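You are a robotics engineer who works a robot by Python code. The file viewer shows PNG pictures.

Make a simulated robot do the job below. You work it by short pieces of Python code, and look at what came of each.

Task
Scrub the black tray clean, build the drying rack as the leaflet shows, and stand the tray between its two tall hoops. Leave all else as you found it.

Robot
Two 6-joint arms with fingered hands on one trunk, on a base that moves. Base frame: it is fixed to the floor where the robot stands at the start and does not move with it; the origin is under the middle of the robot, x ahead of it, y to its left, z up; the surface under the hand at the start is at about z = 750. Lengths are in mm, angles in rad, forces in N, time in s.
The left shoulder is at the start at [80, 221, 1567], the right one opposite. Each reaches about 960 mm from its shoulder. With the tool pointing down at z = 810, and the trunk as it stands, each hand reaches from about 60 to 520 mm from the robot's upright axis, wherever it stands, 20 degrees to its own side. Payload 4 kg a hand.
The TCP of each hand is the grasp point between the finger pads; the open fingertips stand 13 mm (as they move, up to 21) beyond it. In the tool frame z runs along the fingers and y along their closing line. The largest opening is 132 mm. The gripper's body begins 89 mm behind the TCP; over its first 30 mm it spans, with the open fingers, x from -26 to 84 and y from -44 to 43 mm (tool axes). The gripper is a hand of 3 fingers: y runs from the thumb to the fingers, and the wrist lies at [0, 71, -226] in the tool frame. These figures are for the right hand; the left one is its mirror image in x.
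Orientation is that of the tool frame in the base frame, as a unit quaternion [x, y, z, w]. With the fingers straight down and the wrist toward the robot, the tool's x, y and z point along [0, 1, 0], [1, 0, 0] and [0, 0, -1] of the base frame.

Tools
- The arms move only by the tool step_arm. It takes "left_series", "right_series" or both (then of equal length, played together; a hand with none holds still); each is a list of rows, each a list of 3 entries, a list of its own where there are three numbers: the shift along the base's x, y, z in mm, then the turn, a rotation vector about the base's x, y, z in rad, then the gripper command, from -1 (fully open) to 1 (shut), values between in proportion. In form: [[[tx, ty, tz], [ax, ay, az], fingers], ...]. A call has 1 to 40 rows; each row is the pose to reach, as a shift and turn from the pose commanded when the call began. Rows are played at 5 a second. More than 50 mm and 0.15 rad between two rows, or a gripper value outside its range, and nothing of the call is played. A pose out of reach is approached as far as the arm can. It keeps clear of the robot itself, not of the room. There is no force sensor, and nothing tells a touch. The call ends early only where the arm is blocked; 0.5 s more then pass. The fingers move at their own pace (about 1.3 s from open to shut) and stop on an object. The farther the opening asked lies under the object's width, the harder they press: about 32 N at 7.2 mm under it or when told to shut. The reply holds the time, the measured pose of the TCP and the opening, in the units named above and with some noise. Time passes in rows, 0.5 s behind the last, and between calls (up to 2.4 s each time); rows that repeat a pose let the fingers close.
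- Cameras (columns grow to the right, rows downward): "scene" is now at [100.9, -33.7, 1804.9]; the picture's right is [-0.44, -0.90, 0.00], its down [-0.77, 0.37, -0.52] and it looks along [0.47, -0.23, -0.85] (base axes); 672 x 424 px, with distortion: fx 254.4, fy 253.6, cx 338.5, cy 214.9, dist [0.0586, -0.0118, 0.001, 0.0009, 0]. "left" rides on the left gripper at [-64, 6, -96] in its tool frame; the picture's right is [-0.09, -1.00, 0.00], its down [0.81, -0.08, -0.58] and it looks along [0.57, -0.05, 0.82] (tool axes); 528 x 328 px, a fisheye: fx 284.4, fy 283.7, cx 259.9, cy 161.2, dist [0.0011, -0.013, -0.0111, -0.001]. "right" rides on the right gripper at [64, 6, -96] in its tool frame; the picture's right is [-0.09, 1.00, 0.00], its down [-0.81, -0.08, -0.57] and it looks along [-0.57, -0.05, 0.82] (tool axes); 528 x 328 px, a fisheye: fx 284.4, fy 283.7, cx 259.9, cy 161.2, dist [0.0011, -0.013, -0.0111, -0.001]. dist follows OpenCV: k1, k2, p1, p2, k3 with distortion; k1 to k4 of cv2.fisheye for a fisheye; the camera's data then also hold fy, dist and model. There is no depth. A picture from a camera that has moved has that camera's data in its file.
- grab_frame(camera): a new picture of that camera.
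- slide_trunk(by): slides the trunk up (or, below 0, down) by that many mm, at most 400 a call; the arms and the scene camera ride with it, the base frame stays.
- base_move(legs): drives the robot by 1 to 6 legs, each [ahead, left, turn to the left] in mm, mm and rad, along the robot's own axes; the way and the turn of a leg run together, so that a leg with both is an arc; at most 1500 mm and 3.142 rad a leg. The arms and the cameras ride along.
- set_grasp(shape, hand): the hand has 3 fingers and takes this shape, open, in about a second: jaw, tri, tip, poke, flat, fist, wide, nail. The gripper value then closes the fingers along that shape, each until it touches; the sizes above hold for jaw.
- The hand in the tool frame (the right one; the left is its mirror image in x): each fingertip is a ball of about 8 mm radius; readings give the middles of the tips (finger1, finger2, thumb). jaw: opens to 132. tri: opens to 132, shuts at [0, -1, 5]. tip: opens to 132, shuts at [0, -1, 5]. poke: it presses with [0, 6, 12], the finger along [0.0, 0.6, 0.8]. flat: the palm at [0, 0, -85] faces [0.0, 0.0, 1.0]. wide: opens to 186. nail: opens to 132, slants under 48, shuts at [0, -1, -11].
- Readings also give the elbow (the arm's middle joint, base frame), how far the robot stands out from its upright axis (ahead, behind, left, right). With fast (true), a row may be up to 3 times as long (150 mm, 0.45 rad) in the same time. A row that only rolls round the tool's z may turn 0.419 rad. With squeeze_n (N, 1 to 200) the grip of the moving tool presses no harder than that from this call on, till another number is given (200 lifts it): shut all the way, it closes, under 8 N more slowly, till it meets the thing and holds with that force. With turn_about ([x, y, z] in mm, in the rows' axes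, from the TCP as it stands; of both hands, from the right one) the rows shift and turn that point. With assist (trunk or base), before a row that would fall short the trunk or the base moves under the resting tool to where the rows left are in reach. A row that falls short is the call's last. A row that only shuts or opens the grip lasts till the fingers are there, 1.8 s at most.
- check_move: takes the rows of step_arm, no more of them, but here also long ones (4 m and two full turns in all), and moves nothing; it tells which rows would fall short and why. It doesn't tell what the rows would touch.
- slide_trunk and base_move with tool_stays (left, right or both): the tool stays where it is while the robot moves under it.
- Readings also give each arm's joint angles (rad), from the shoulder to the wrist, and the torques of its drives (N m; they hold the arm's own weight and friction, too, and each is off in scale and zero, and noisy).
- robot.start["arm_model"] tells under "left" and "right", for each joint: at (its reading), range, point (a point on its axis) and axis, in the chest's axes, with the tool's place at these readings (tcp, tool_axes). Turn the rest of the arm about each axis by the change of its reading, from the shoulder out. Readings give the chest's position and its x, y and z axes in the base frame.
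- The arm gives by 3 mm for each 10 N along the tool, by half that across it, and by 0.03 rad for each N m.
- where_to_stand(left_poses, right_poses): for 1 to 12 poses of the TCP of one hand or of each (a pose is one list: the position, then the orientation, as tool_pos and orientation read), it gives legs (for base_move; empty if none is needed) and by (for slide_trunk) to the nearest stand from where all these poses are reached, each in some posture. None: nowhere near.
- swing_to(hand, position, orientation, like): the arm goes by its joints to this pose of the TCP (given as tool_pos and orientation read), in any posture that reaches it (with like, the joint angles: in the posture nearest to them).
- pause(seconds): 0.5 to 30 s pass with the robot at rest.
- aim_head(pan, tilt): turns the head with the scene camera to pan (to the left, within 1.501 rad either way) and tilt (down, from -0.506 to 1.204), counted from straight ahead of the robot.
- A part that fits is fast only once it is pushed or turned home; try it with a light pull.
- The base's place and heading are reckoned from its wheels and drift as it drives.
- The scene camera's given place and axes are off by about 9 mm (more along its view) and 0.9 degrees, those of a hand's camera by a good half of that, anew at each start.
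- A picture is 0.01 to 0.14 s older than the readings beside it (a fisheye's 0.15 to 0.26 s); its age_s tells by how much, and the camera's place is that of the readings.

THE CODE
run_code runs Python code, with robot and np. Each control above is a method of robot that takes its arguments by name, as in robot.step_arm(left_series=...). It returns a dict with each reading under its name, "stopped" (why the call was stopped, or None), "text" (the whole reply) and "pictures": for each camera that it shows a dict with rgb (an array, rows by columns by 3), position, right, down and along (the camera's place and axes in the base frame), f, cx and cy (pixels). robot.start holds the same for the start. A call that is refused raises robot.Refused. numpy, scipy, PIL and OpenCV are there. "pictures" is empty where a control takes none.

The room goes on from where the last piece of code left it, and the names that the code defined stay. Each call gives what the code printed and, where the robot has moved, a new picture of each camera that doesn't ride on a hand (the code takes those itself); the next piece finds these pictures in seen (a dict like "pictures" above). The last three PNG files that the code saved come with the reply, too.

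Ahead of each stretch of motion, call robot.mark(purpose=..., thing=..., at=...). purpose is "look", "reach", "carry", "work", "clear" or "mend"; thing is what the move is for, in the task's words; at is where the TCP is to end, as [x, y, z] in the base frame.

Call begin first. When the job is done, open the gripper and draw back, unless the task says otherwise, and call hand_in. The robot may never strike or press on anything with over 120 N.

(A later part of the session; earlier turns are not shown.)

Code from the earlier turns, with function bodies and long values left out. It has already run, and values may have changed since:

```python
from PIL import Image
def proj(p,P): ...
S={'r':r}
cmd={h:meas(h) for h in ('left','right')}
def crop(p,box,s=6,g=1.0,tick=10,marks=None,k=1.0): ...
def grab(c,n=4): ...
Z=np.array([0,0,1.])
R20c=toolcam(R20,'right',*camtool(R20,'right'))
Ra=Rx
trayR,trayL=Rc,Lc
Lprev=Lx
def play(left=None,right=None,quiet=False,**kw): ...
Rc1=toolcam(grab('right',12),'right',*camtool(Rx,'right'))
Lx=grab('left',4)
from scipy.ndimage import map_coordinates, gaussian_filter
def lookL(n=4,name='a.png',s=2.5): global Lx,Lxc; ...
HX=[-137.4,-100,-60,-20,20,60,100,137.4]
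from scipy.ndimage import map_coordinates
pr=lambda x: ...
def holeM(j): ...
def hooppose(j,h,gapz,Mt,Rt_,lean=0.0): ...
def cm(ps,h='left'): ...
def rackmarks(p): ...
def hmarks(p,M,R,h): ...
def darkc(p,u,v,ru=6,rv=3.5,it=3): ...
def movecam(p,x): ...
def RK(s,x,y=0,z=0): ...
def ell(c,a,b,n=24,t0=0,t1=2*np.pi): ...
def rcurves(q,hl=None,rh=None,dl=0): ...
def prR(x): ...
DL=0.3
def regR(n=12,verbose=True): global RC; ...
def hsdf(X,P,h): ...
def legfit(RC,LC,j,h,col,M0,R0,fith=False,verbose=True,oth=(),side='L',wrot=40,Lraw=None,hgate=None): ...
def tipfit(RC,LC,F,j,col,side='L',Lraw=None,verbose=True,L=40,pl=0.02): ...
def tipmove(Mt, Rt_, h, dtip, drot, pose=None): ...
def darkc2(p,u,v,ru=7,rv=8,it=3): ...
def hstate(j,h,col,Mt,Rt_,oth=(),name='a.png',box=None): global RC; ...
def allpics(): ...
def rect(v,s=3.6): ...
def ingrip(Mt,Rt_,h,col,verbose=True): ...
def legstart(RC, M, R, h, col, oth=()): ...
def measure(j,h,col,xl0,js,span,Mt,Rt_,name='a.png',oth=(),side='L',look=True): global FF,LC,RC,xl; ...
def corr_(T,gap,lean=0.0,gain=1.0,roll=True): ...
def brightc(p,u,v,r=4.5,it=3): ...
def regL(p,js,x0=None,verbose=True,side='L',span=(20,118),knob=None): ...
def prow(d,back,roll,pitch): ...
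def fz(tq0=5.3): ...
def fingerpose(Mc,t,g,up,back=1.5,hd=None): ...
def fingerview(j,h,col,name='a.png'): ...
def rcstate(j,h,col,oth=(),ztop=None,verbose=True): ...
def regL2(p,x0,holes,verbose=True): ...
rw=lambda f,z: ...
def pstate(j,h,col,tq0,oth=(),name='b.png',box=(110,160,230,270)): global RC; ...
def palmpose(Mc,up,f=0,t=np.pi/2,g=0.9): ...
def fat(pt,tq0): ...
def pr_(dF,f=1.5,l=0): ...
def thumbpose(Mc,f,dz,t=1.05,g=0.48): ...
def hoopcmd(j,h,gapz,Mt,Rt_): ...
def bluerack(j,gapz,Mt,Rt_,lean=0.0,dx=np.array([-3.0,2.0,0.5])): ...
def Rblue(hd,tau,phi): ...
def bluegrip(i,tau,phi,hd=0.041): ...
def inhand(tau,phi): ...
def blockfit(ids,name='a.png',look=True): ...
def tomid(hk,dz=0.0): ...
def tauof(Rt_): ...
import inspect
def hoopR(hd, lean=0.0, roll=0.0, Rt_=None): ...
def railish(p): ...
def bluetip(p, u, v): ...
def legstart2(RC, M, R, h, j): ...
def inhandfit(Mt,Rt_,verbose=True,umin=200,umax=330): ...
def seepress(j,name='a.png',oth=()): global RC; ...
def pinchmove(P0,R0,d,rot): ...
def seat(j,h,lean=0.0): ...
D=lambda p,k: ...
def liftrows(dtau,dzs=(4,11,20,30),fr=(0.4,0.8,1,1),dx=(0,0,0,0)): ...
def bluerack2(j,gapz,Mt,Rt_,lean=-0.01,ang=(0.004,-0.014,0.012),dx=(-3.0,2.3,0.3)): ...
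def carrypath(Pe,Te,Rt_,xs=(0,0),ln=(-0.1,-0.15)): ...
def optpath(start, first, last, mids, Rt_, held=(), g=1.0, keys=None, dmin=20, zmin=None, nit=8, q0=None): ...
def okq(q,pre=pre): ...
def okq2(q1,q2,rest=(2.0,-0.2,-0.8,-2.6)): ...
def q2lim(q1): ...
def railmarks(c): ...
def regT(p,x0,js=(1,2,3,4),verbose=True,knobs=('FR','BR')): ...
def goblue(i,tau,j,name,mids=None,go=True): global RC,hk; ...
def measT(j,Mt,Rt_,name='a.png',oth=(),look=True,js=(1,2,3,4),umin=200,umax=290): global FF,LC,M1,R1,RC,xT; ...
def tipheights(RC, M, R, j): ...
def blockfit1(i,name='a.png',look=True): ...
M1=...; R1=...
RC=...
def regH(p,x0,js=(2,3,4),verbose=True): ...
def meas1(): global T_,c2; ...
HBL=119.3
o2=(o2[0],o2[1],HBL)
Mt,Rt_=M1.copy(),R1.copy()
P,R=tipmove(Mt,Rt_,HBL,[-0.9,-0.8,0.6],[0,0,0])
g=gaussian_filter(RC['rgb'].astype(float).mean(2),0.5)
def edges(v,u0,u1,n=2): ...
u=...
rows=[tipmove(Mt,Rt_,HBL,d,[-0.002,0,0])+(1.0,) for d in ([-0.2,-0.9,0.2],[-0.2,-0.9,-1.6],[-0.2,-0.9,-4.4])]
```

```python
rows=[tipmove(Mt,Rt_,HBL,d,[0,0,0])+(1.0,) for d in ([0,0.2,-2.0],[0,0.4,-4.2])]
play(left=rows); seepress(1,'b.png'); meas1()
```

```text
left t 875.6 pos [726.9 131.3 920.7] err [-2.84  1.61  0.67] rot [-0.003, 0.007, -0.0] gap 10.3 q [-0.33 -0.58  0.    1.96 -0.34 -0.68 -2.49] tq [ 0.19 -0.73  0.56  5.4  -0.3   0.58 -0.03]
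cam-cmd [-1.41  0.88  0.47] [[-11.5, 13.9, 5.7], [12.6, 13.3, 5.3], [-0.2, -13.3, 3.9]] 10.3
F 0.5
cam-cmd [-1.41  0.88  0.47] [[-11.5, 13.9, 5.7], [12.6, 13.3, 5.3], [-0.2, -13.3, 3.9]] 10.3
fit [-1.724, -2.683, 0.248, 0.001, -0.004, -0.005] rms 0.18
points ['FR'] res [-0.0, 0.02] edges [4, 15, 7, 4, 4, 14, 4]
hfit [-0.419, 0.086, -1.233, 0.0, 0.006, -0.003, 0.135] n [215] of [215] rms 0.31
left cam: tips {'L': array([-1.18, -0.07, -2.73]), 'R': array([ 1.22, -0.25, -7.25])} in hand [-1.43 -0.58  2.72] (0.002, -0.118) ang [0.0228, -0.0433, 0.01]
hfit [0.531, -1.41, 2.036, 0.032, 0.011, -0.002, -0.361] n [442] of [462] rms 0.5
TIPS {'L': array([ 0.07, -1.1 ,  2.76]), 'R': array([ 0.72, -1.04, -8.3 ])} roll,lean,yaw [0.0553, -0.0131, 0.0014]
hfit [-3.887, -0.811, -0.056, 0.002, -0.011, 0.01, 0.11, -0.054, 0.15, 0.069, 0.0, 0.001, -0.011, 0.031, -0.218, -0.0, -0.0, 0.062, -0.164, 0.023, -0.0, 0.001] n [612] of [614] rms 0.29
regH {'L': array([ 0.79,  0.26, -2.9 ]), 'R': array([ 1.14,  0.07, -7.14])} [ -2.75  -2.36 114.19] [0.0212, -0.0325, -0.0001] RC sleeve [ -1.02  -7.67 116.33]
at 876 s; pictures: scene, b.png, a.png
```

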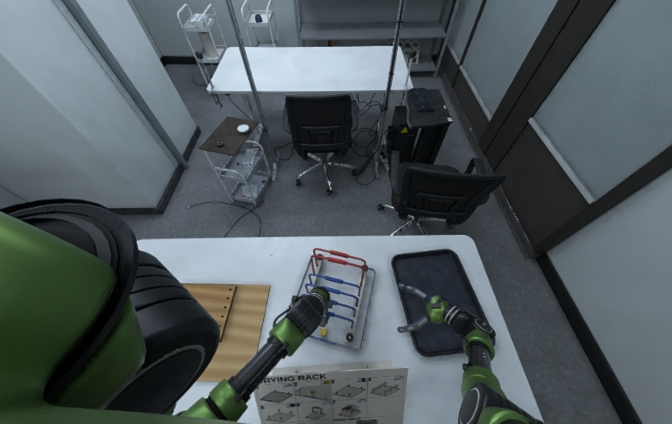

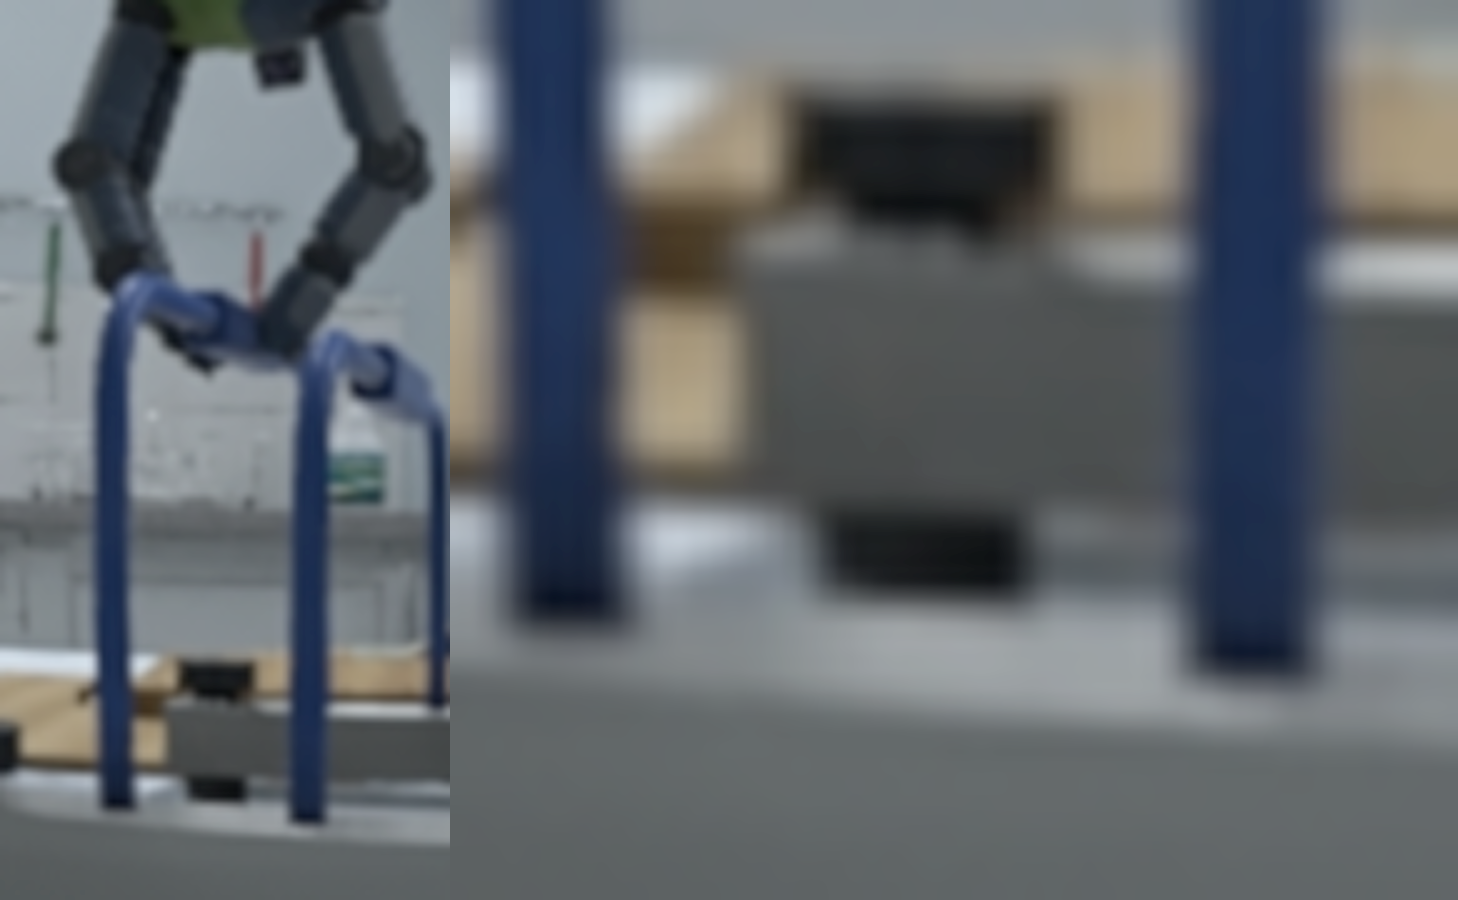

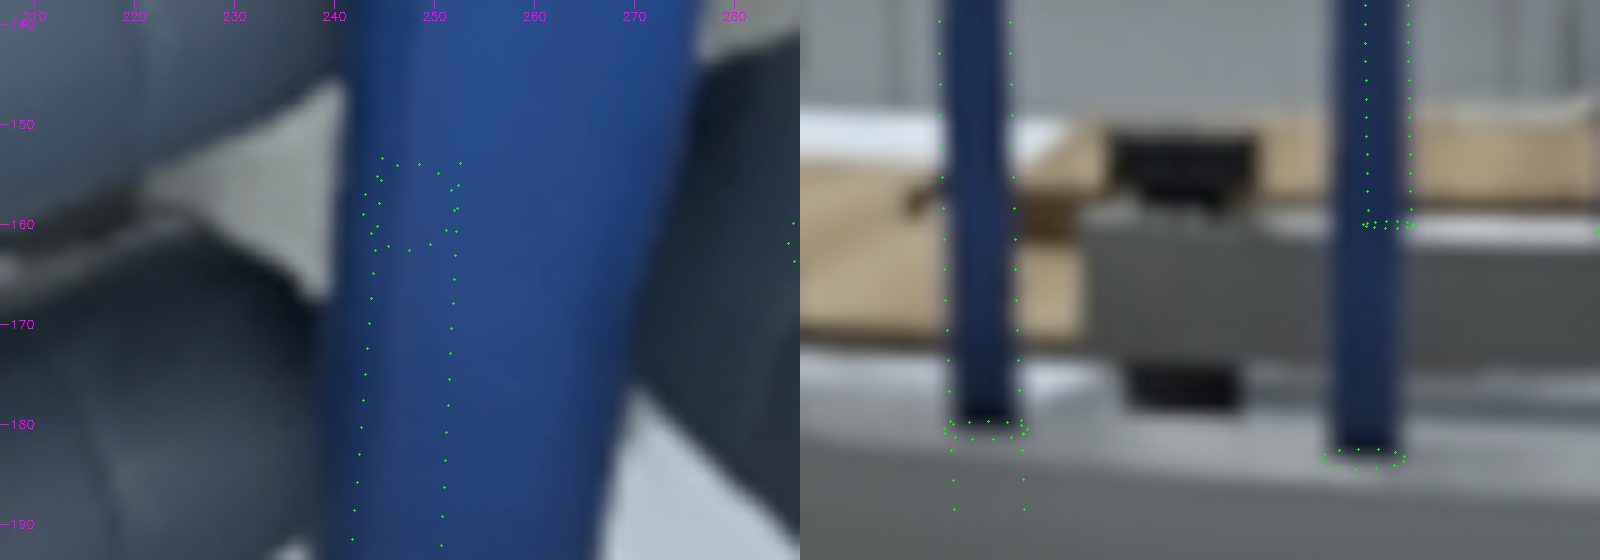

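```python
P0,R0=cmd['left'][0].copy(),cmd['left'][1].copy()
rows=[pinchmove(P0,R0,[f,l,-dz],[ro,0,0])+(1.0,) for f,l,dz,ro in ((0.7,0.7,4.5,-0.006),(1.4,1.4,9.5,-0.012),(1.8,1.9,13.5,-0.017),(1.8,2.0,16.5,-0.018),(1.8,2.0,18.5,-0.018))]
play(left=rows); seepress(1); M_,R_=rcstate(1,HBL,'b',oth=[o2]); rcstate(2,HBL,'b')
Image.fromarray(crop(Lx,(140,0,528,290),3.2,.85,20)).save('b.png')
```

```text
left t 877.0 pos [729.6 131.3 905.9] err [-2.31 -0.08  4.38] rot [-0.01, -0.001, 0.001] gap 10.9 q [-0.28 -0.57  0.    1.9  -0.29 -0.61 -2.55] tq [-0.1  -2.32  0.59  2.1   0.   -0.07 -0.07]
cam-cmd [-1.26  1.07  4.3 ] [[-11.8, 12.3, 4.3], [12.4, 12.3, 4.5], [-0.2, -13.3, 3.9]] 10.9
F 8.6
RC: bar z 905.08 depth 17.92 top fwd,lat [-0.23  0.  ] roll,lean,yaw [-0.0, -0.0052, 0.0037]
RC: bar z 904.83 depth 18.17 top fwd,lat [ 0.59 -0.02] roll,lean,yaw [-0.0, 0.0006, 0.0008]
at 877 s; pictures: scene, a.png, b.png
```

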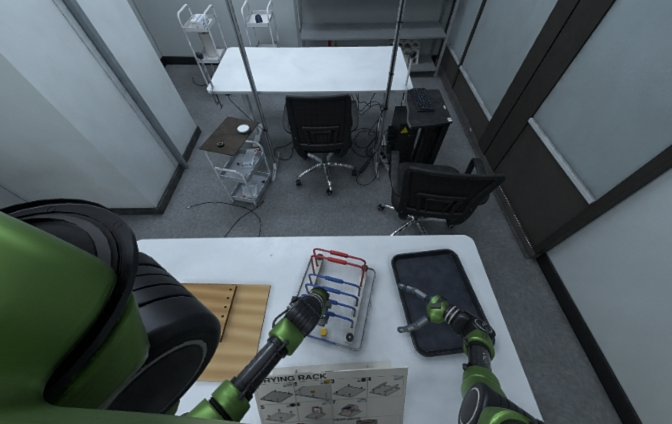

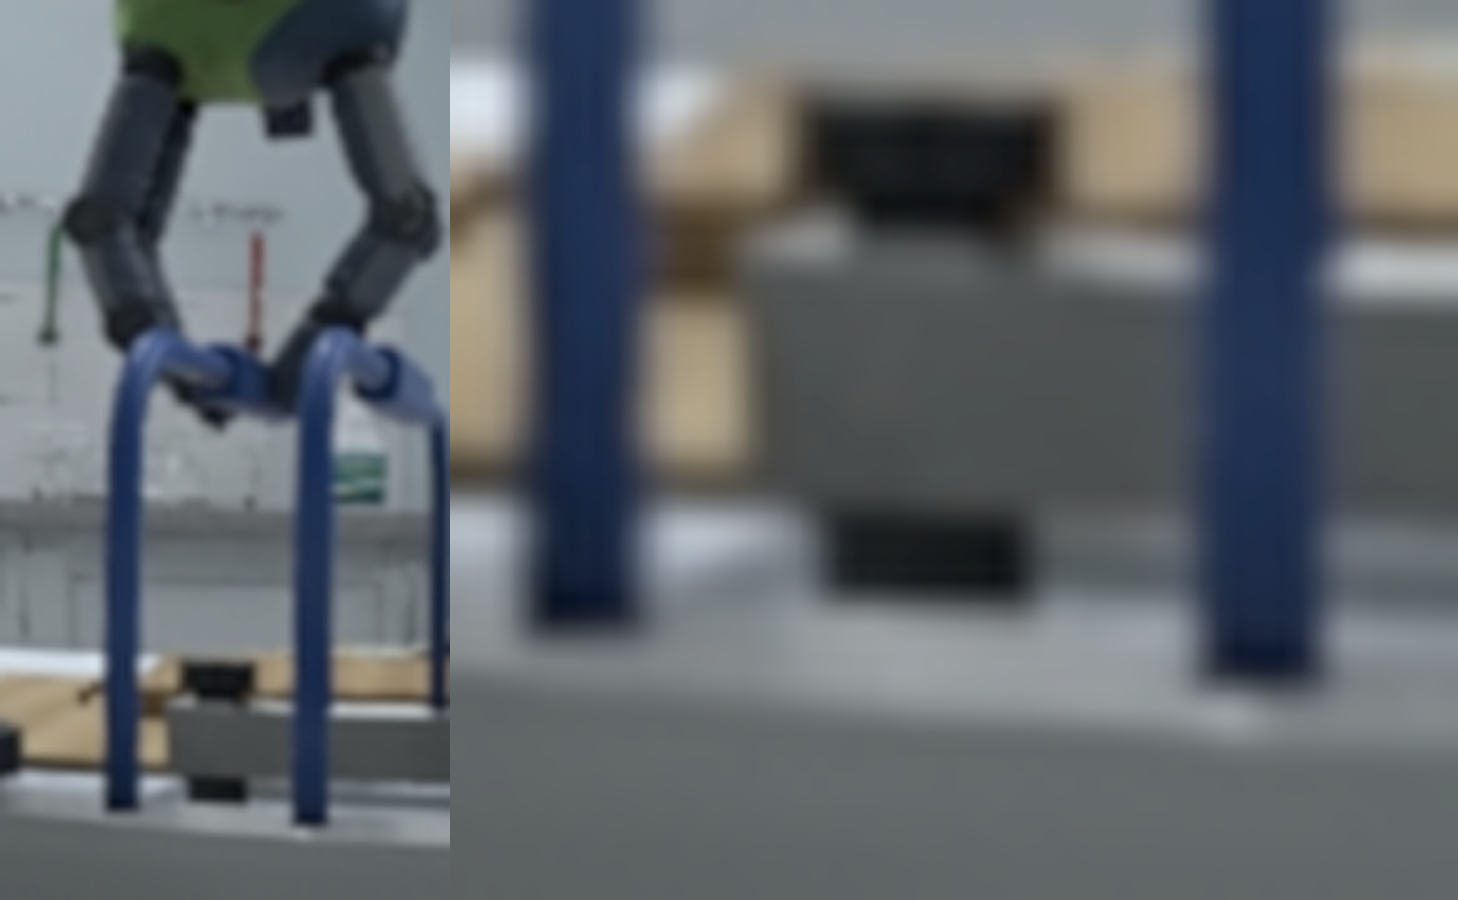

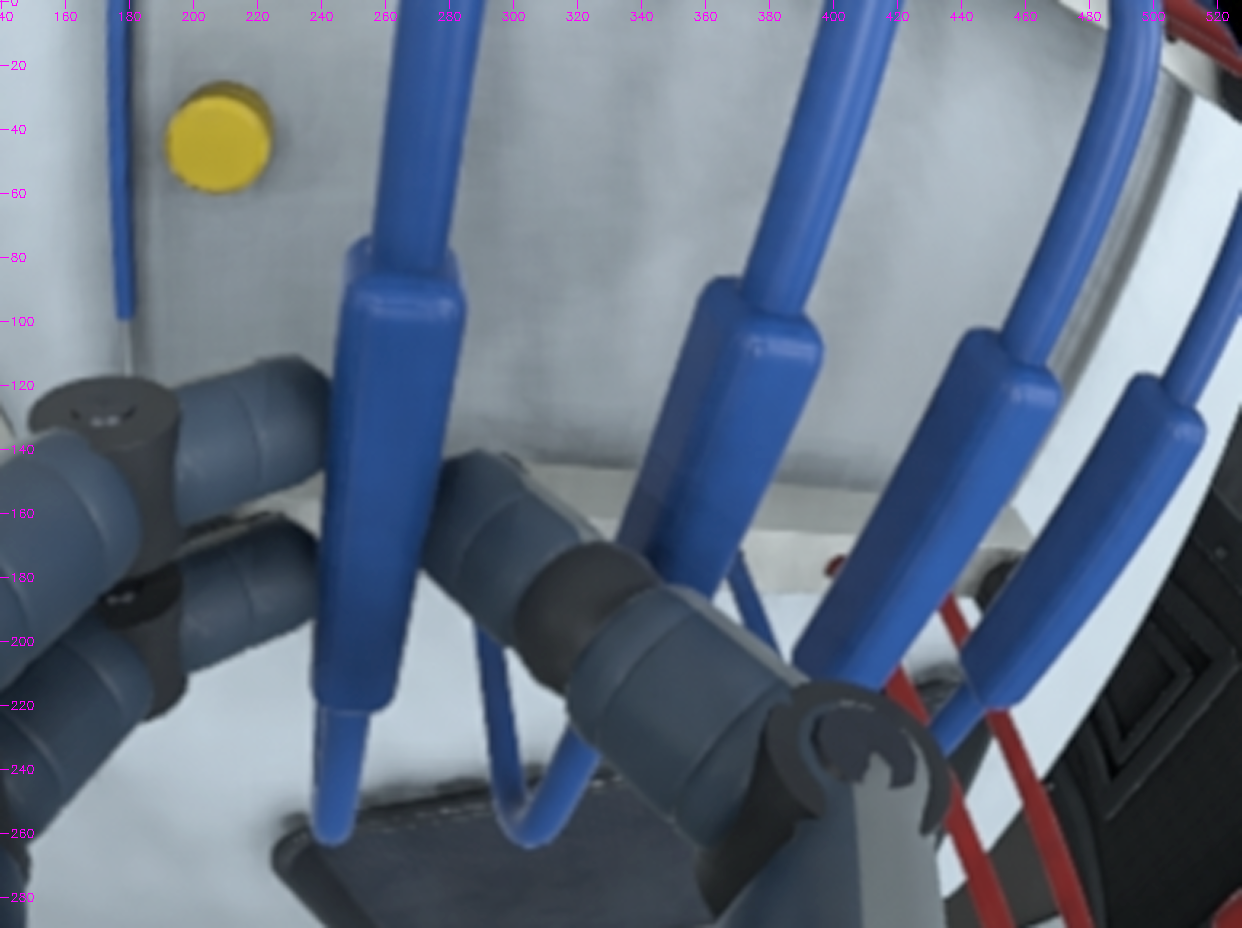

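```python
ps_=grab('scene',16); Image.fromarray(crop(ps_,(380,238,500,366),10,.6,10)).save('a.png')
lookL(16,None); Image.fromarray(crop(Lx,(210,235,430,328),8,.55,10)).save('b.png')
pr_=grab('right',8); Image.fromarray(np.ascontiguousarray(crop(pr_,(0,0,528,328),3,.7,0)[::-1,::-1])).save('c.png')
print(S['r']['right_joint angles'],cmd['right'],S['r']['trunk travel left (down, up)'],[ (k,S['r'][k]) for k in S['r'] if 'chest' in k or 'stands' in k or 'robot' in k or 'head' in k])
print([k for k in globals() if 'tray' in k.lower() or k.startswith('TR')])
```

```text
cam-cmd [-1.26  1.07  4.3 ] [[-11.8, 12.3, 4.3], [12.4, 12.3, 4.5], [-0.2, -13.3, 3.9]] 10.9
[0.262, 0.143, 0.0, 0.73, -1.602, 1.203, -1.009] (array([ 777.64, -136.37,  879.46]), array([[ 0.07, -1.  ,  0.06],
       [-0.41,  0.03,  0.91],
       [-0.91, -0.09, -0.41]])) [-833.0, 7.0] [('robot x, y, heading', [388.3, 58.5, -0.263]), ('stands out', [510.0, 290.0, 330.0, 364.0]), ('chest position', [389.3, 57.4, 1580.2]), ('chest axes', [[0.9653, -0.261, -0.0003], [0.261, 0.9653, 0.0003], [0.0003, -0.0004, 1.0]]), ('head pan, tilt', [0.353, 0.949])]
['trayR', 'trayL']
at 877 s; pictures: a.png, b.png, c.png
```

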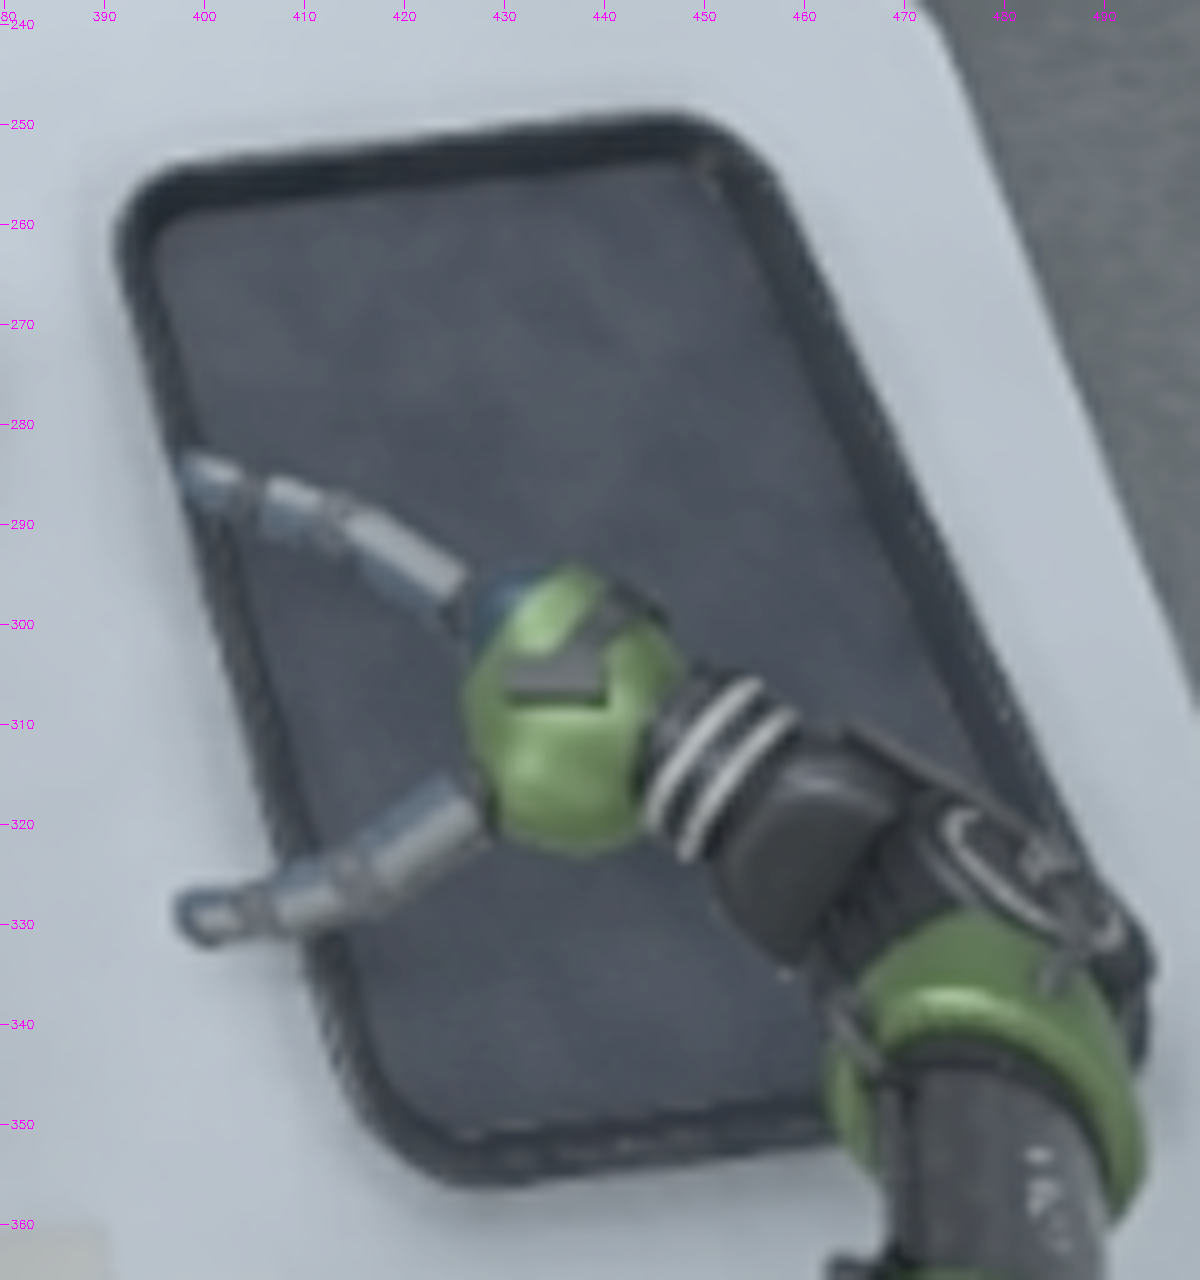

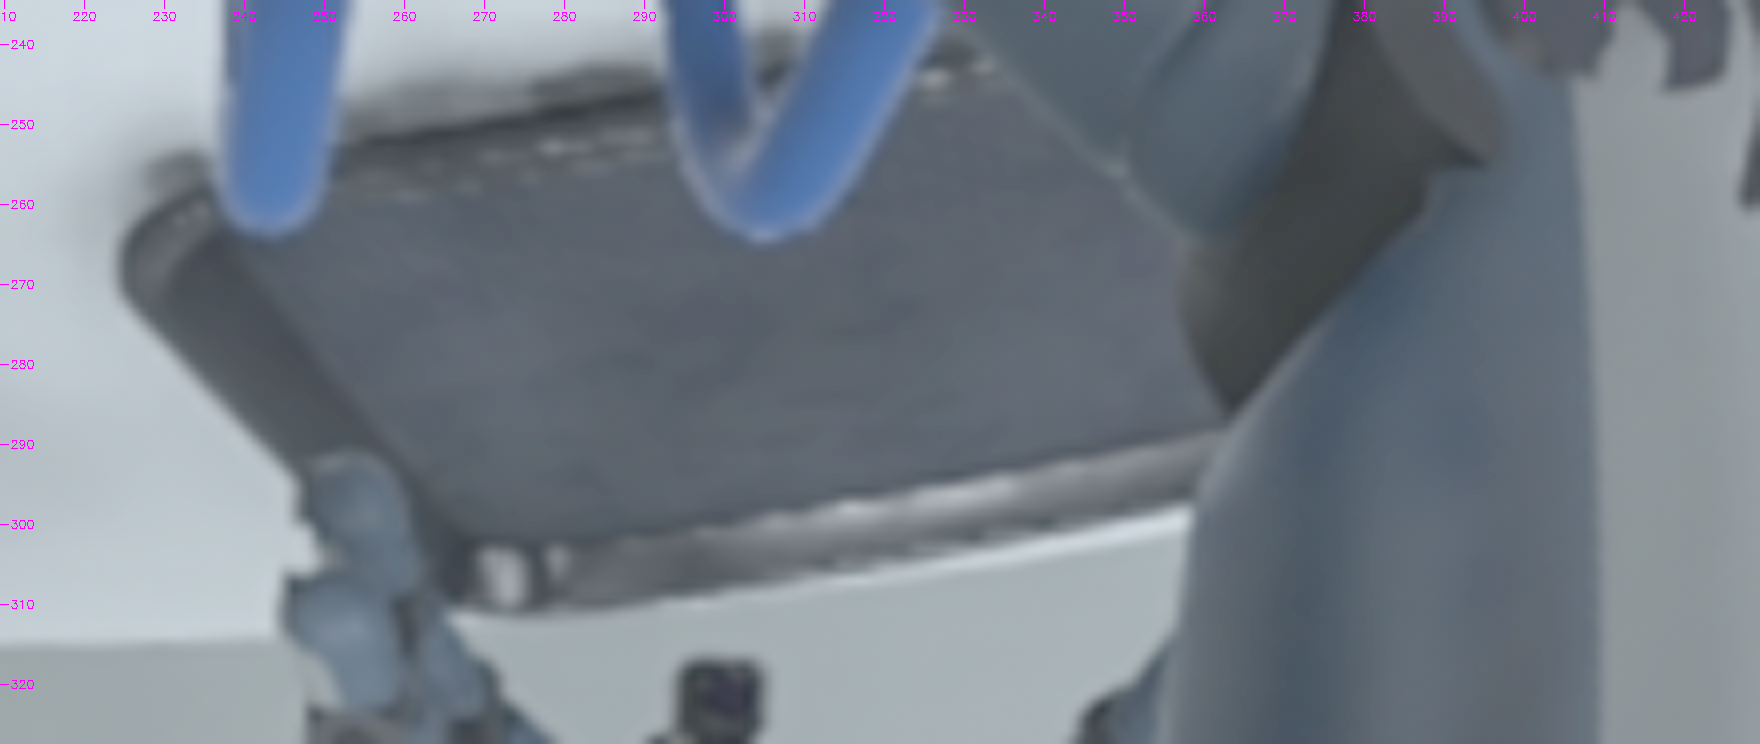

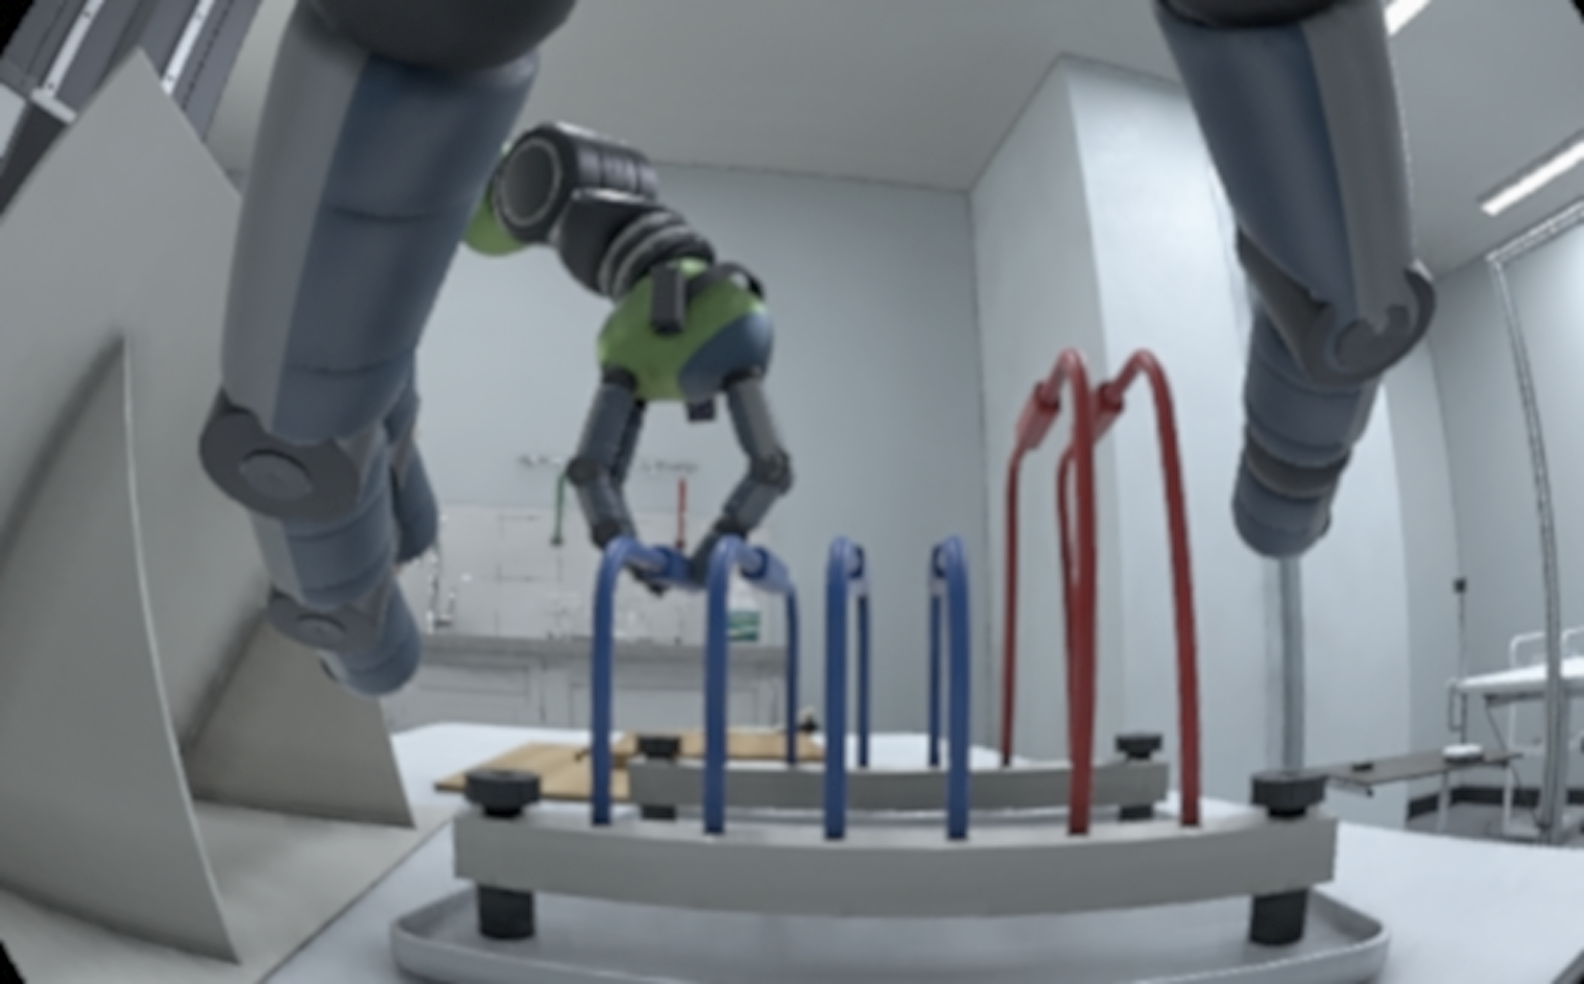

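```python
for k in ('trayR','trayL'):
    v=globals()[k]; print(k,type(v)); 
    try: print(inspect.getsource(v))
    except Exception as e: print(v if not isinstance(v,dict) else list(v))
pics={k:v for k,v in globals().items() if isinstance(v,dict) and 'rgb' in v and 'position' in v}
for k,v in pics.items():
    pos=np.array(v['position']); d=np.array([885,-320,760])-pos
    print(k,v['rgb'].shape[1],np.round(pos).astype(int),round(float(d@np.array(v['along'])/np.linalg.norm(d)),2),int(np.linalg.norm(d)),v.get('r',{}).get('t'))
import os; print([f for f in os.listdir('.')][:60])
```

```text
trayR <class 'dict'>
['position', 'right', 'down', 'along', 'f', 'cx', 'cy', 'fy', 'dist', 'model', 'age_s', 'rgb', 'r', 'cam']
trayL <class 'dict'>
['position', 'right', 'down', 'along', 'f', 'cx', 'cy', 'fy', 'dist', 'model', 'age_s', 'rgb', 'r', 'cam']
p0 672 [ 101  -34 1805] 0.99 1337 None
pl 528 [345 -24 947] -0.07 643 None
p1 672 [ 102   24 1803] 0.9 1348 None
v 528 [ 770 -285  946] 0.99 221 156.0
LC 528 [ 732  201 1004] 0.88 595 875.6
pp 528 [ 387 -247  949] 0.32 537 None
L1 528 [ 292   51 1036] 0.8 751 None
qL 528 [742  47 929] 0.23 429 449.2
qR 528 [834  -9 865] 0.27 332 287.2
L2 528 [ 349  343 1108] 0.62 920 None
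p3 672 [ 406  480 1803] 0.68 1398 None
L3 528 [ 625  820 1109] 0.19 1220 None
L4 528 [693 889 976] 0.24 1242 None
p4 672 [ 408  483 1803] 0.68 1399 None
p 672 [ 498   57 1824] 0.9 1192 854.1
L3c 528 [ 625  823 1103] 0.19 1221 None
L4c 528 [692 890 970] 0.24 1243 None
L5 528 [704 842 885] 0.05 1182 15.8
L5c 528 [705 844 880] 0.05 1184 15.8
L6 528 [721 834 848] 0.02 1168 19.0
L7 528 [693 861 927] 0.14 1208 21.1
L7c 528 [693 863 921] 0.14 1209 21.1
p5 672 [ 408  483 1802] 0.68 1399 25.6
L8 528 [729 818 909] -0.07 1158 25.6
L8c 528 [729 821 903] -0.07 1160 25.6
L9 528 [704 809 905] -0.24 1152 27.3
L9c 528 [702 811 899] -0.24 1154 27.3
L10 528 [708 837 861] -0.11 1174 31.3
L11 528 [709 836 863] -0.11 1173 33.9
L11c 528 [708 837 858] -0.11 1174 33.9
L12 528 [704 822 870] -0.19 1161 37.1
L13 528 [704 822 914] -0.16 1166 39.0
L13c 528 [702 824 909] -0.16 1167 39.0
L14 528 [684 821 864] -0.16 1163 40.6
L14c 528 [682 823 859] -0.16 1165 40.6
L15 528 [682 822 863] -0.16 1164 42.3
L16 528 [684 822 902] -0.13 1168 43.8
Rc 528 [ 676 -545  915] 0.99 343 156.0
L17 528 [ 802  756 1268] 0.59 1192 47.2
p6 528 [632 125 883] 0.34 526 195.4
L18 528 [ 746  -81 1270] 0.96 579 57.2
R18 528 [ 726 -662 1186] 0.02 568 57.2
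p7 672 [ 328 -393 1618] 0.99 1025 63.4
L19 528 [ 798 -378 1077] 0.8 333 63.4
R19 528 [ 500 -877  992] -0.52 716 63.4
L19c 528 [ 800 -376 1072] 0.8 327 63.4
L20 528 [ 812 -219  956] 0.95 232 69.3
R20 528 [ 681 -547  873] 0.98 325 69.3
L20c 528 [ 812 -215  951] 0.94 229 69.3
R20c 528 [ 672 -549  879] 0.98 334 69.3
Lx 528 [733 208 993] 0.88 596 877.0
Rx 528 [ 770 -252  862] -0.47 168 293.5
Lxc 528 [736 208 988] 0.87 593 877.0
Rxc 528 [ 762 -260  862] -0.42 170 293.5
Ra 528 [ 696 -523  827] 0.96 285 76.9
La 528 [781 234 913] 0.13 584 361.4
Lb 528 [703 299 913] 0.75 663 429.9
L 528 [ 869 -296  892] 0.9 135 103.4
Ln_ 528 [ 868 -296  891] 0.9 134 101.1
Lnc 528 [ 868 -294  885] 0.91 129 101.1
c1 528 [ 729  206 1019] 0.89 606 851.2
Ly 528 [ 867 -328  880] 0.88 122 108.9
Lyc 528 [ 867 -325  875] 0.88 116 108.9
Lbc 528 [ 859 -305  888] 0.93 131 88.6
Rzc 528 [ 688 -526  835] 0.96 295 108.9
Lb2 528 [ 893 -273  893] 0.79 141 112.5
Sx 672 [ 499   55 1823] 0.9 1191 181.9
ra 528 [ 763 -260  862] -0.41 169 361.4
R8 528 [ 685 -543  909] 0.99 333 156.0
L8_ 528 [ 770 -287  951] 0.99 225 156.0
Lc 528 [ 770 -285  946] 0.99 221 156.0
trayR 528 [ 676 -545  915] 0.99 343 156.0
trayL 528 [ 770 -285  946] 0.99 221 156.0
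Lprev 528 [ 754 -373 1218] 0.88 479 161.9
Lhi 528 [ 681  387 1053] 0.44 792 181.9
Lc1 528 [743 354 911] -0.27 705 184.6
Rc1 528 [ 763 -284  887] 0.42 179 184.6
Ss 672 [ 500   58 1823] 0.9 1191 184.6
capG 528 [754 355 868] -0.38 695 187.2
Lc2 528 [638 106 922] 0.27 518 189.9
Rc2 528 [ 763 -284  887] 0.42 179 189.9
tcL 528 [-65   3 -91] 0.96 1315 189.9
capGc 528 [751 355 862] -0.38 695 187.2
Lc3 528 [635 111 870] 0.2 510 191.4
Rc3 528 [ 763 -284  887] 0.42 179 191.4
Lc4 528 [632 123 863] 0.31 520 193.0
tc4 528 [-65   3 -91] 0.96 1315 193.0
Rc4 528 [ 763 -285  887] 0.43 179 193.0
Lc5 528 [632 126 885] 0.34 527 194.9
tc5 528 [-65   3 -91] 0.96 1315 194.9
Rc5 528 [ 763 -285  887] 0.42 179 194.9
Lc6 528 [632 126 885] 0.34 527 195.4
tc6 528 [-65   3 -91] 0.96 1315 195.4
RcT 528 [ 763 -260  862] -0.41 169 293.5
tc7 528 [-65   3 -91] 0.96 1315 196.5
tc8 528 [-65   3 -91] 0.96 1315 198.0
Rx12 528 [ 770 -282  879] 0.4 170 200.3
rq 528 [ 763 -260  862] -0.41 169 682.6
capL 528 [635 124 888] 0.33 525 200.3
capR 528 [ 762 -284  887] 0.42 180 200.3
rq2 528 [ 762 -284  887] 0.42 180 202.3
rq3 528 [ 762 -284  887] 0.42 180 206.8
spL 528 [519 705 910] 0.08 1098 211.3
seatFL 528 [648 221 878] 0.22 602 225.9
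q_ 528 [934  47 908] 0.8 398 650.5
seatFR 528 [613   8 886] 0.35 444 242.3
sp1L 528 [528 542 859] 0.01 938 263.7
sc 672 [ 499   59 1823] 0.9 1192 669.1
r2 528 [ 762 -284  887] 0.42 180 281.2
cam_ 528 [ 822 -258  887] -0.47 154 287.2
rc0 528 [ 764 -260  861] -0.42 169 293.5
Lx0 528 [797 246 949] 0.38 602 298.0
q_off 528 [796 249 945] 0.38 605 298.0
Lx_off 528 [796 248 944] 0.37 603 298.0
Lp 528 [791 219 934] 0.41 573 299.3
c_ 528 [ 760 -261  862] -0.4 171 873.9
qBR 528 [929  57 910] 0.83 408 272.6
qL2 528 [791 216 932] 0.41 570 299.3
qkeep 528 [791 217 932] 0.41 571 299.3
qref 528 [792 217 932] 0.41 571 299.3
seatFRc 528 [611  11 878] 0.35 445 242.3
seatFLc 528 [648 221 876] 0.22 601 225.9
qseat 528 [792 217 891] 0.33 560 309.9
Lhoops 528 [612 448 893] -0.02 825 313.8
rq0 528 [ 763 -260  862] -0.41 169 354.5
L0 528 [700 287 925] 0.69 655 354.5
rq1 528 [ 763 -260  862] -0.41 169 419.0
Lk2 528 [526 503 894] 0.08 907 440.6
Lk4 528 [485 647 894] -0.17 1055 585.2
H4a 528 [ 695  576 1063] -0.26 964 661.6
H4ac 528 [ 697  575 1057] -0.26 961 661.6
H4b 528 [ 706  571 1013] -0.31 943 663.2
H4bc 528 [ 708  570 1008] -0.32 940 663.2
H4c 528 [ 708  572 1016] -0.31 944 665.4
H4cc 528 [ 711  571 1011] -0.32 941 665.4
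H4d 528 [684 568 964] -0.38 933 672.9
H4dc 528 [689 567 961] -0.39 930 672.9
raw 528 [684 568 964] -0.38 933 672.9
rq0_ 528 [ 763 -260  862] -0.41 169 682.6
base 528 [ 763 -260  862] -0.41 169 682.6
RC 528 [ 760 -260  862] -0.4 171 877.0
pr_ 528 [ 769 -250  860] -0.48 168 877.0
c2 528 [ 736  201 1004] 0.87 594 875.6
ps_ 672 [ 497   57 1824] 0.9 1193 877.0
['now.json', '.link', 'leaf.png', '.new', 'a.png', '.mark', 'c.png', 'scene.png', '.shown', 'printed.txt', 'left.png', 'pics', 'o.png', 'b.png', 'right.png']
at 877 s; pictures: none, as the robot has not moved
```

```python
up=lambda p,s=3,g=.6:crop(p,(0,0,528,328),s,g,20)
Image.fromarray(np.vstack([up(trayR),up(trayL)])).save('a.png')
Image.fromarray(np.vstack([up(Ra),up(R20c)])).save('b.png')
Image.fromarray(np.vstack([up(Lprev),up(Rc1)])).save('c.png')
```

```text
at 877 s; pictures: a.png, b.png, c.png
```

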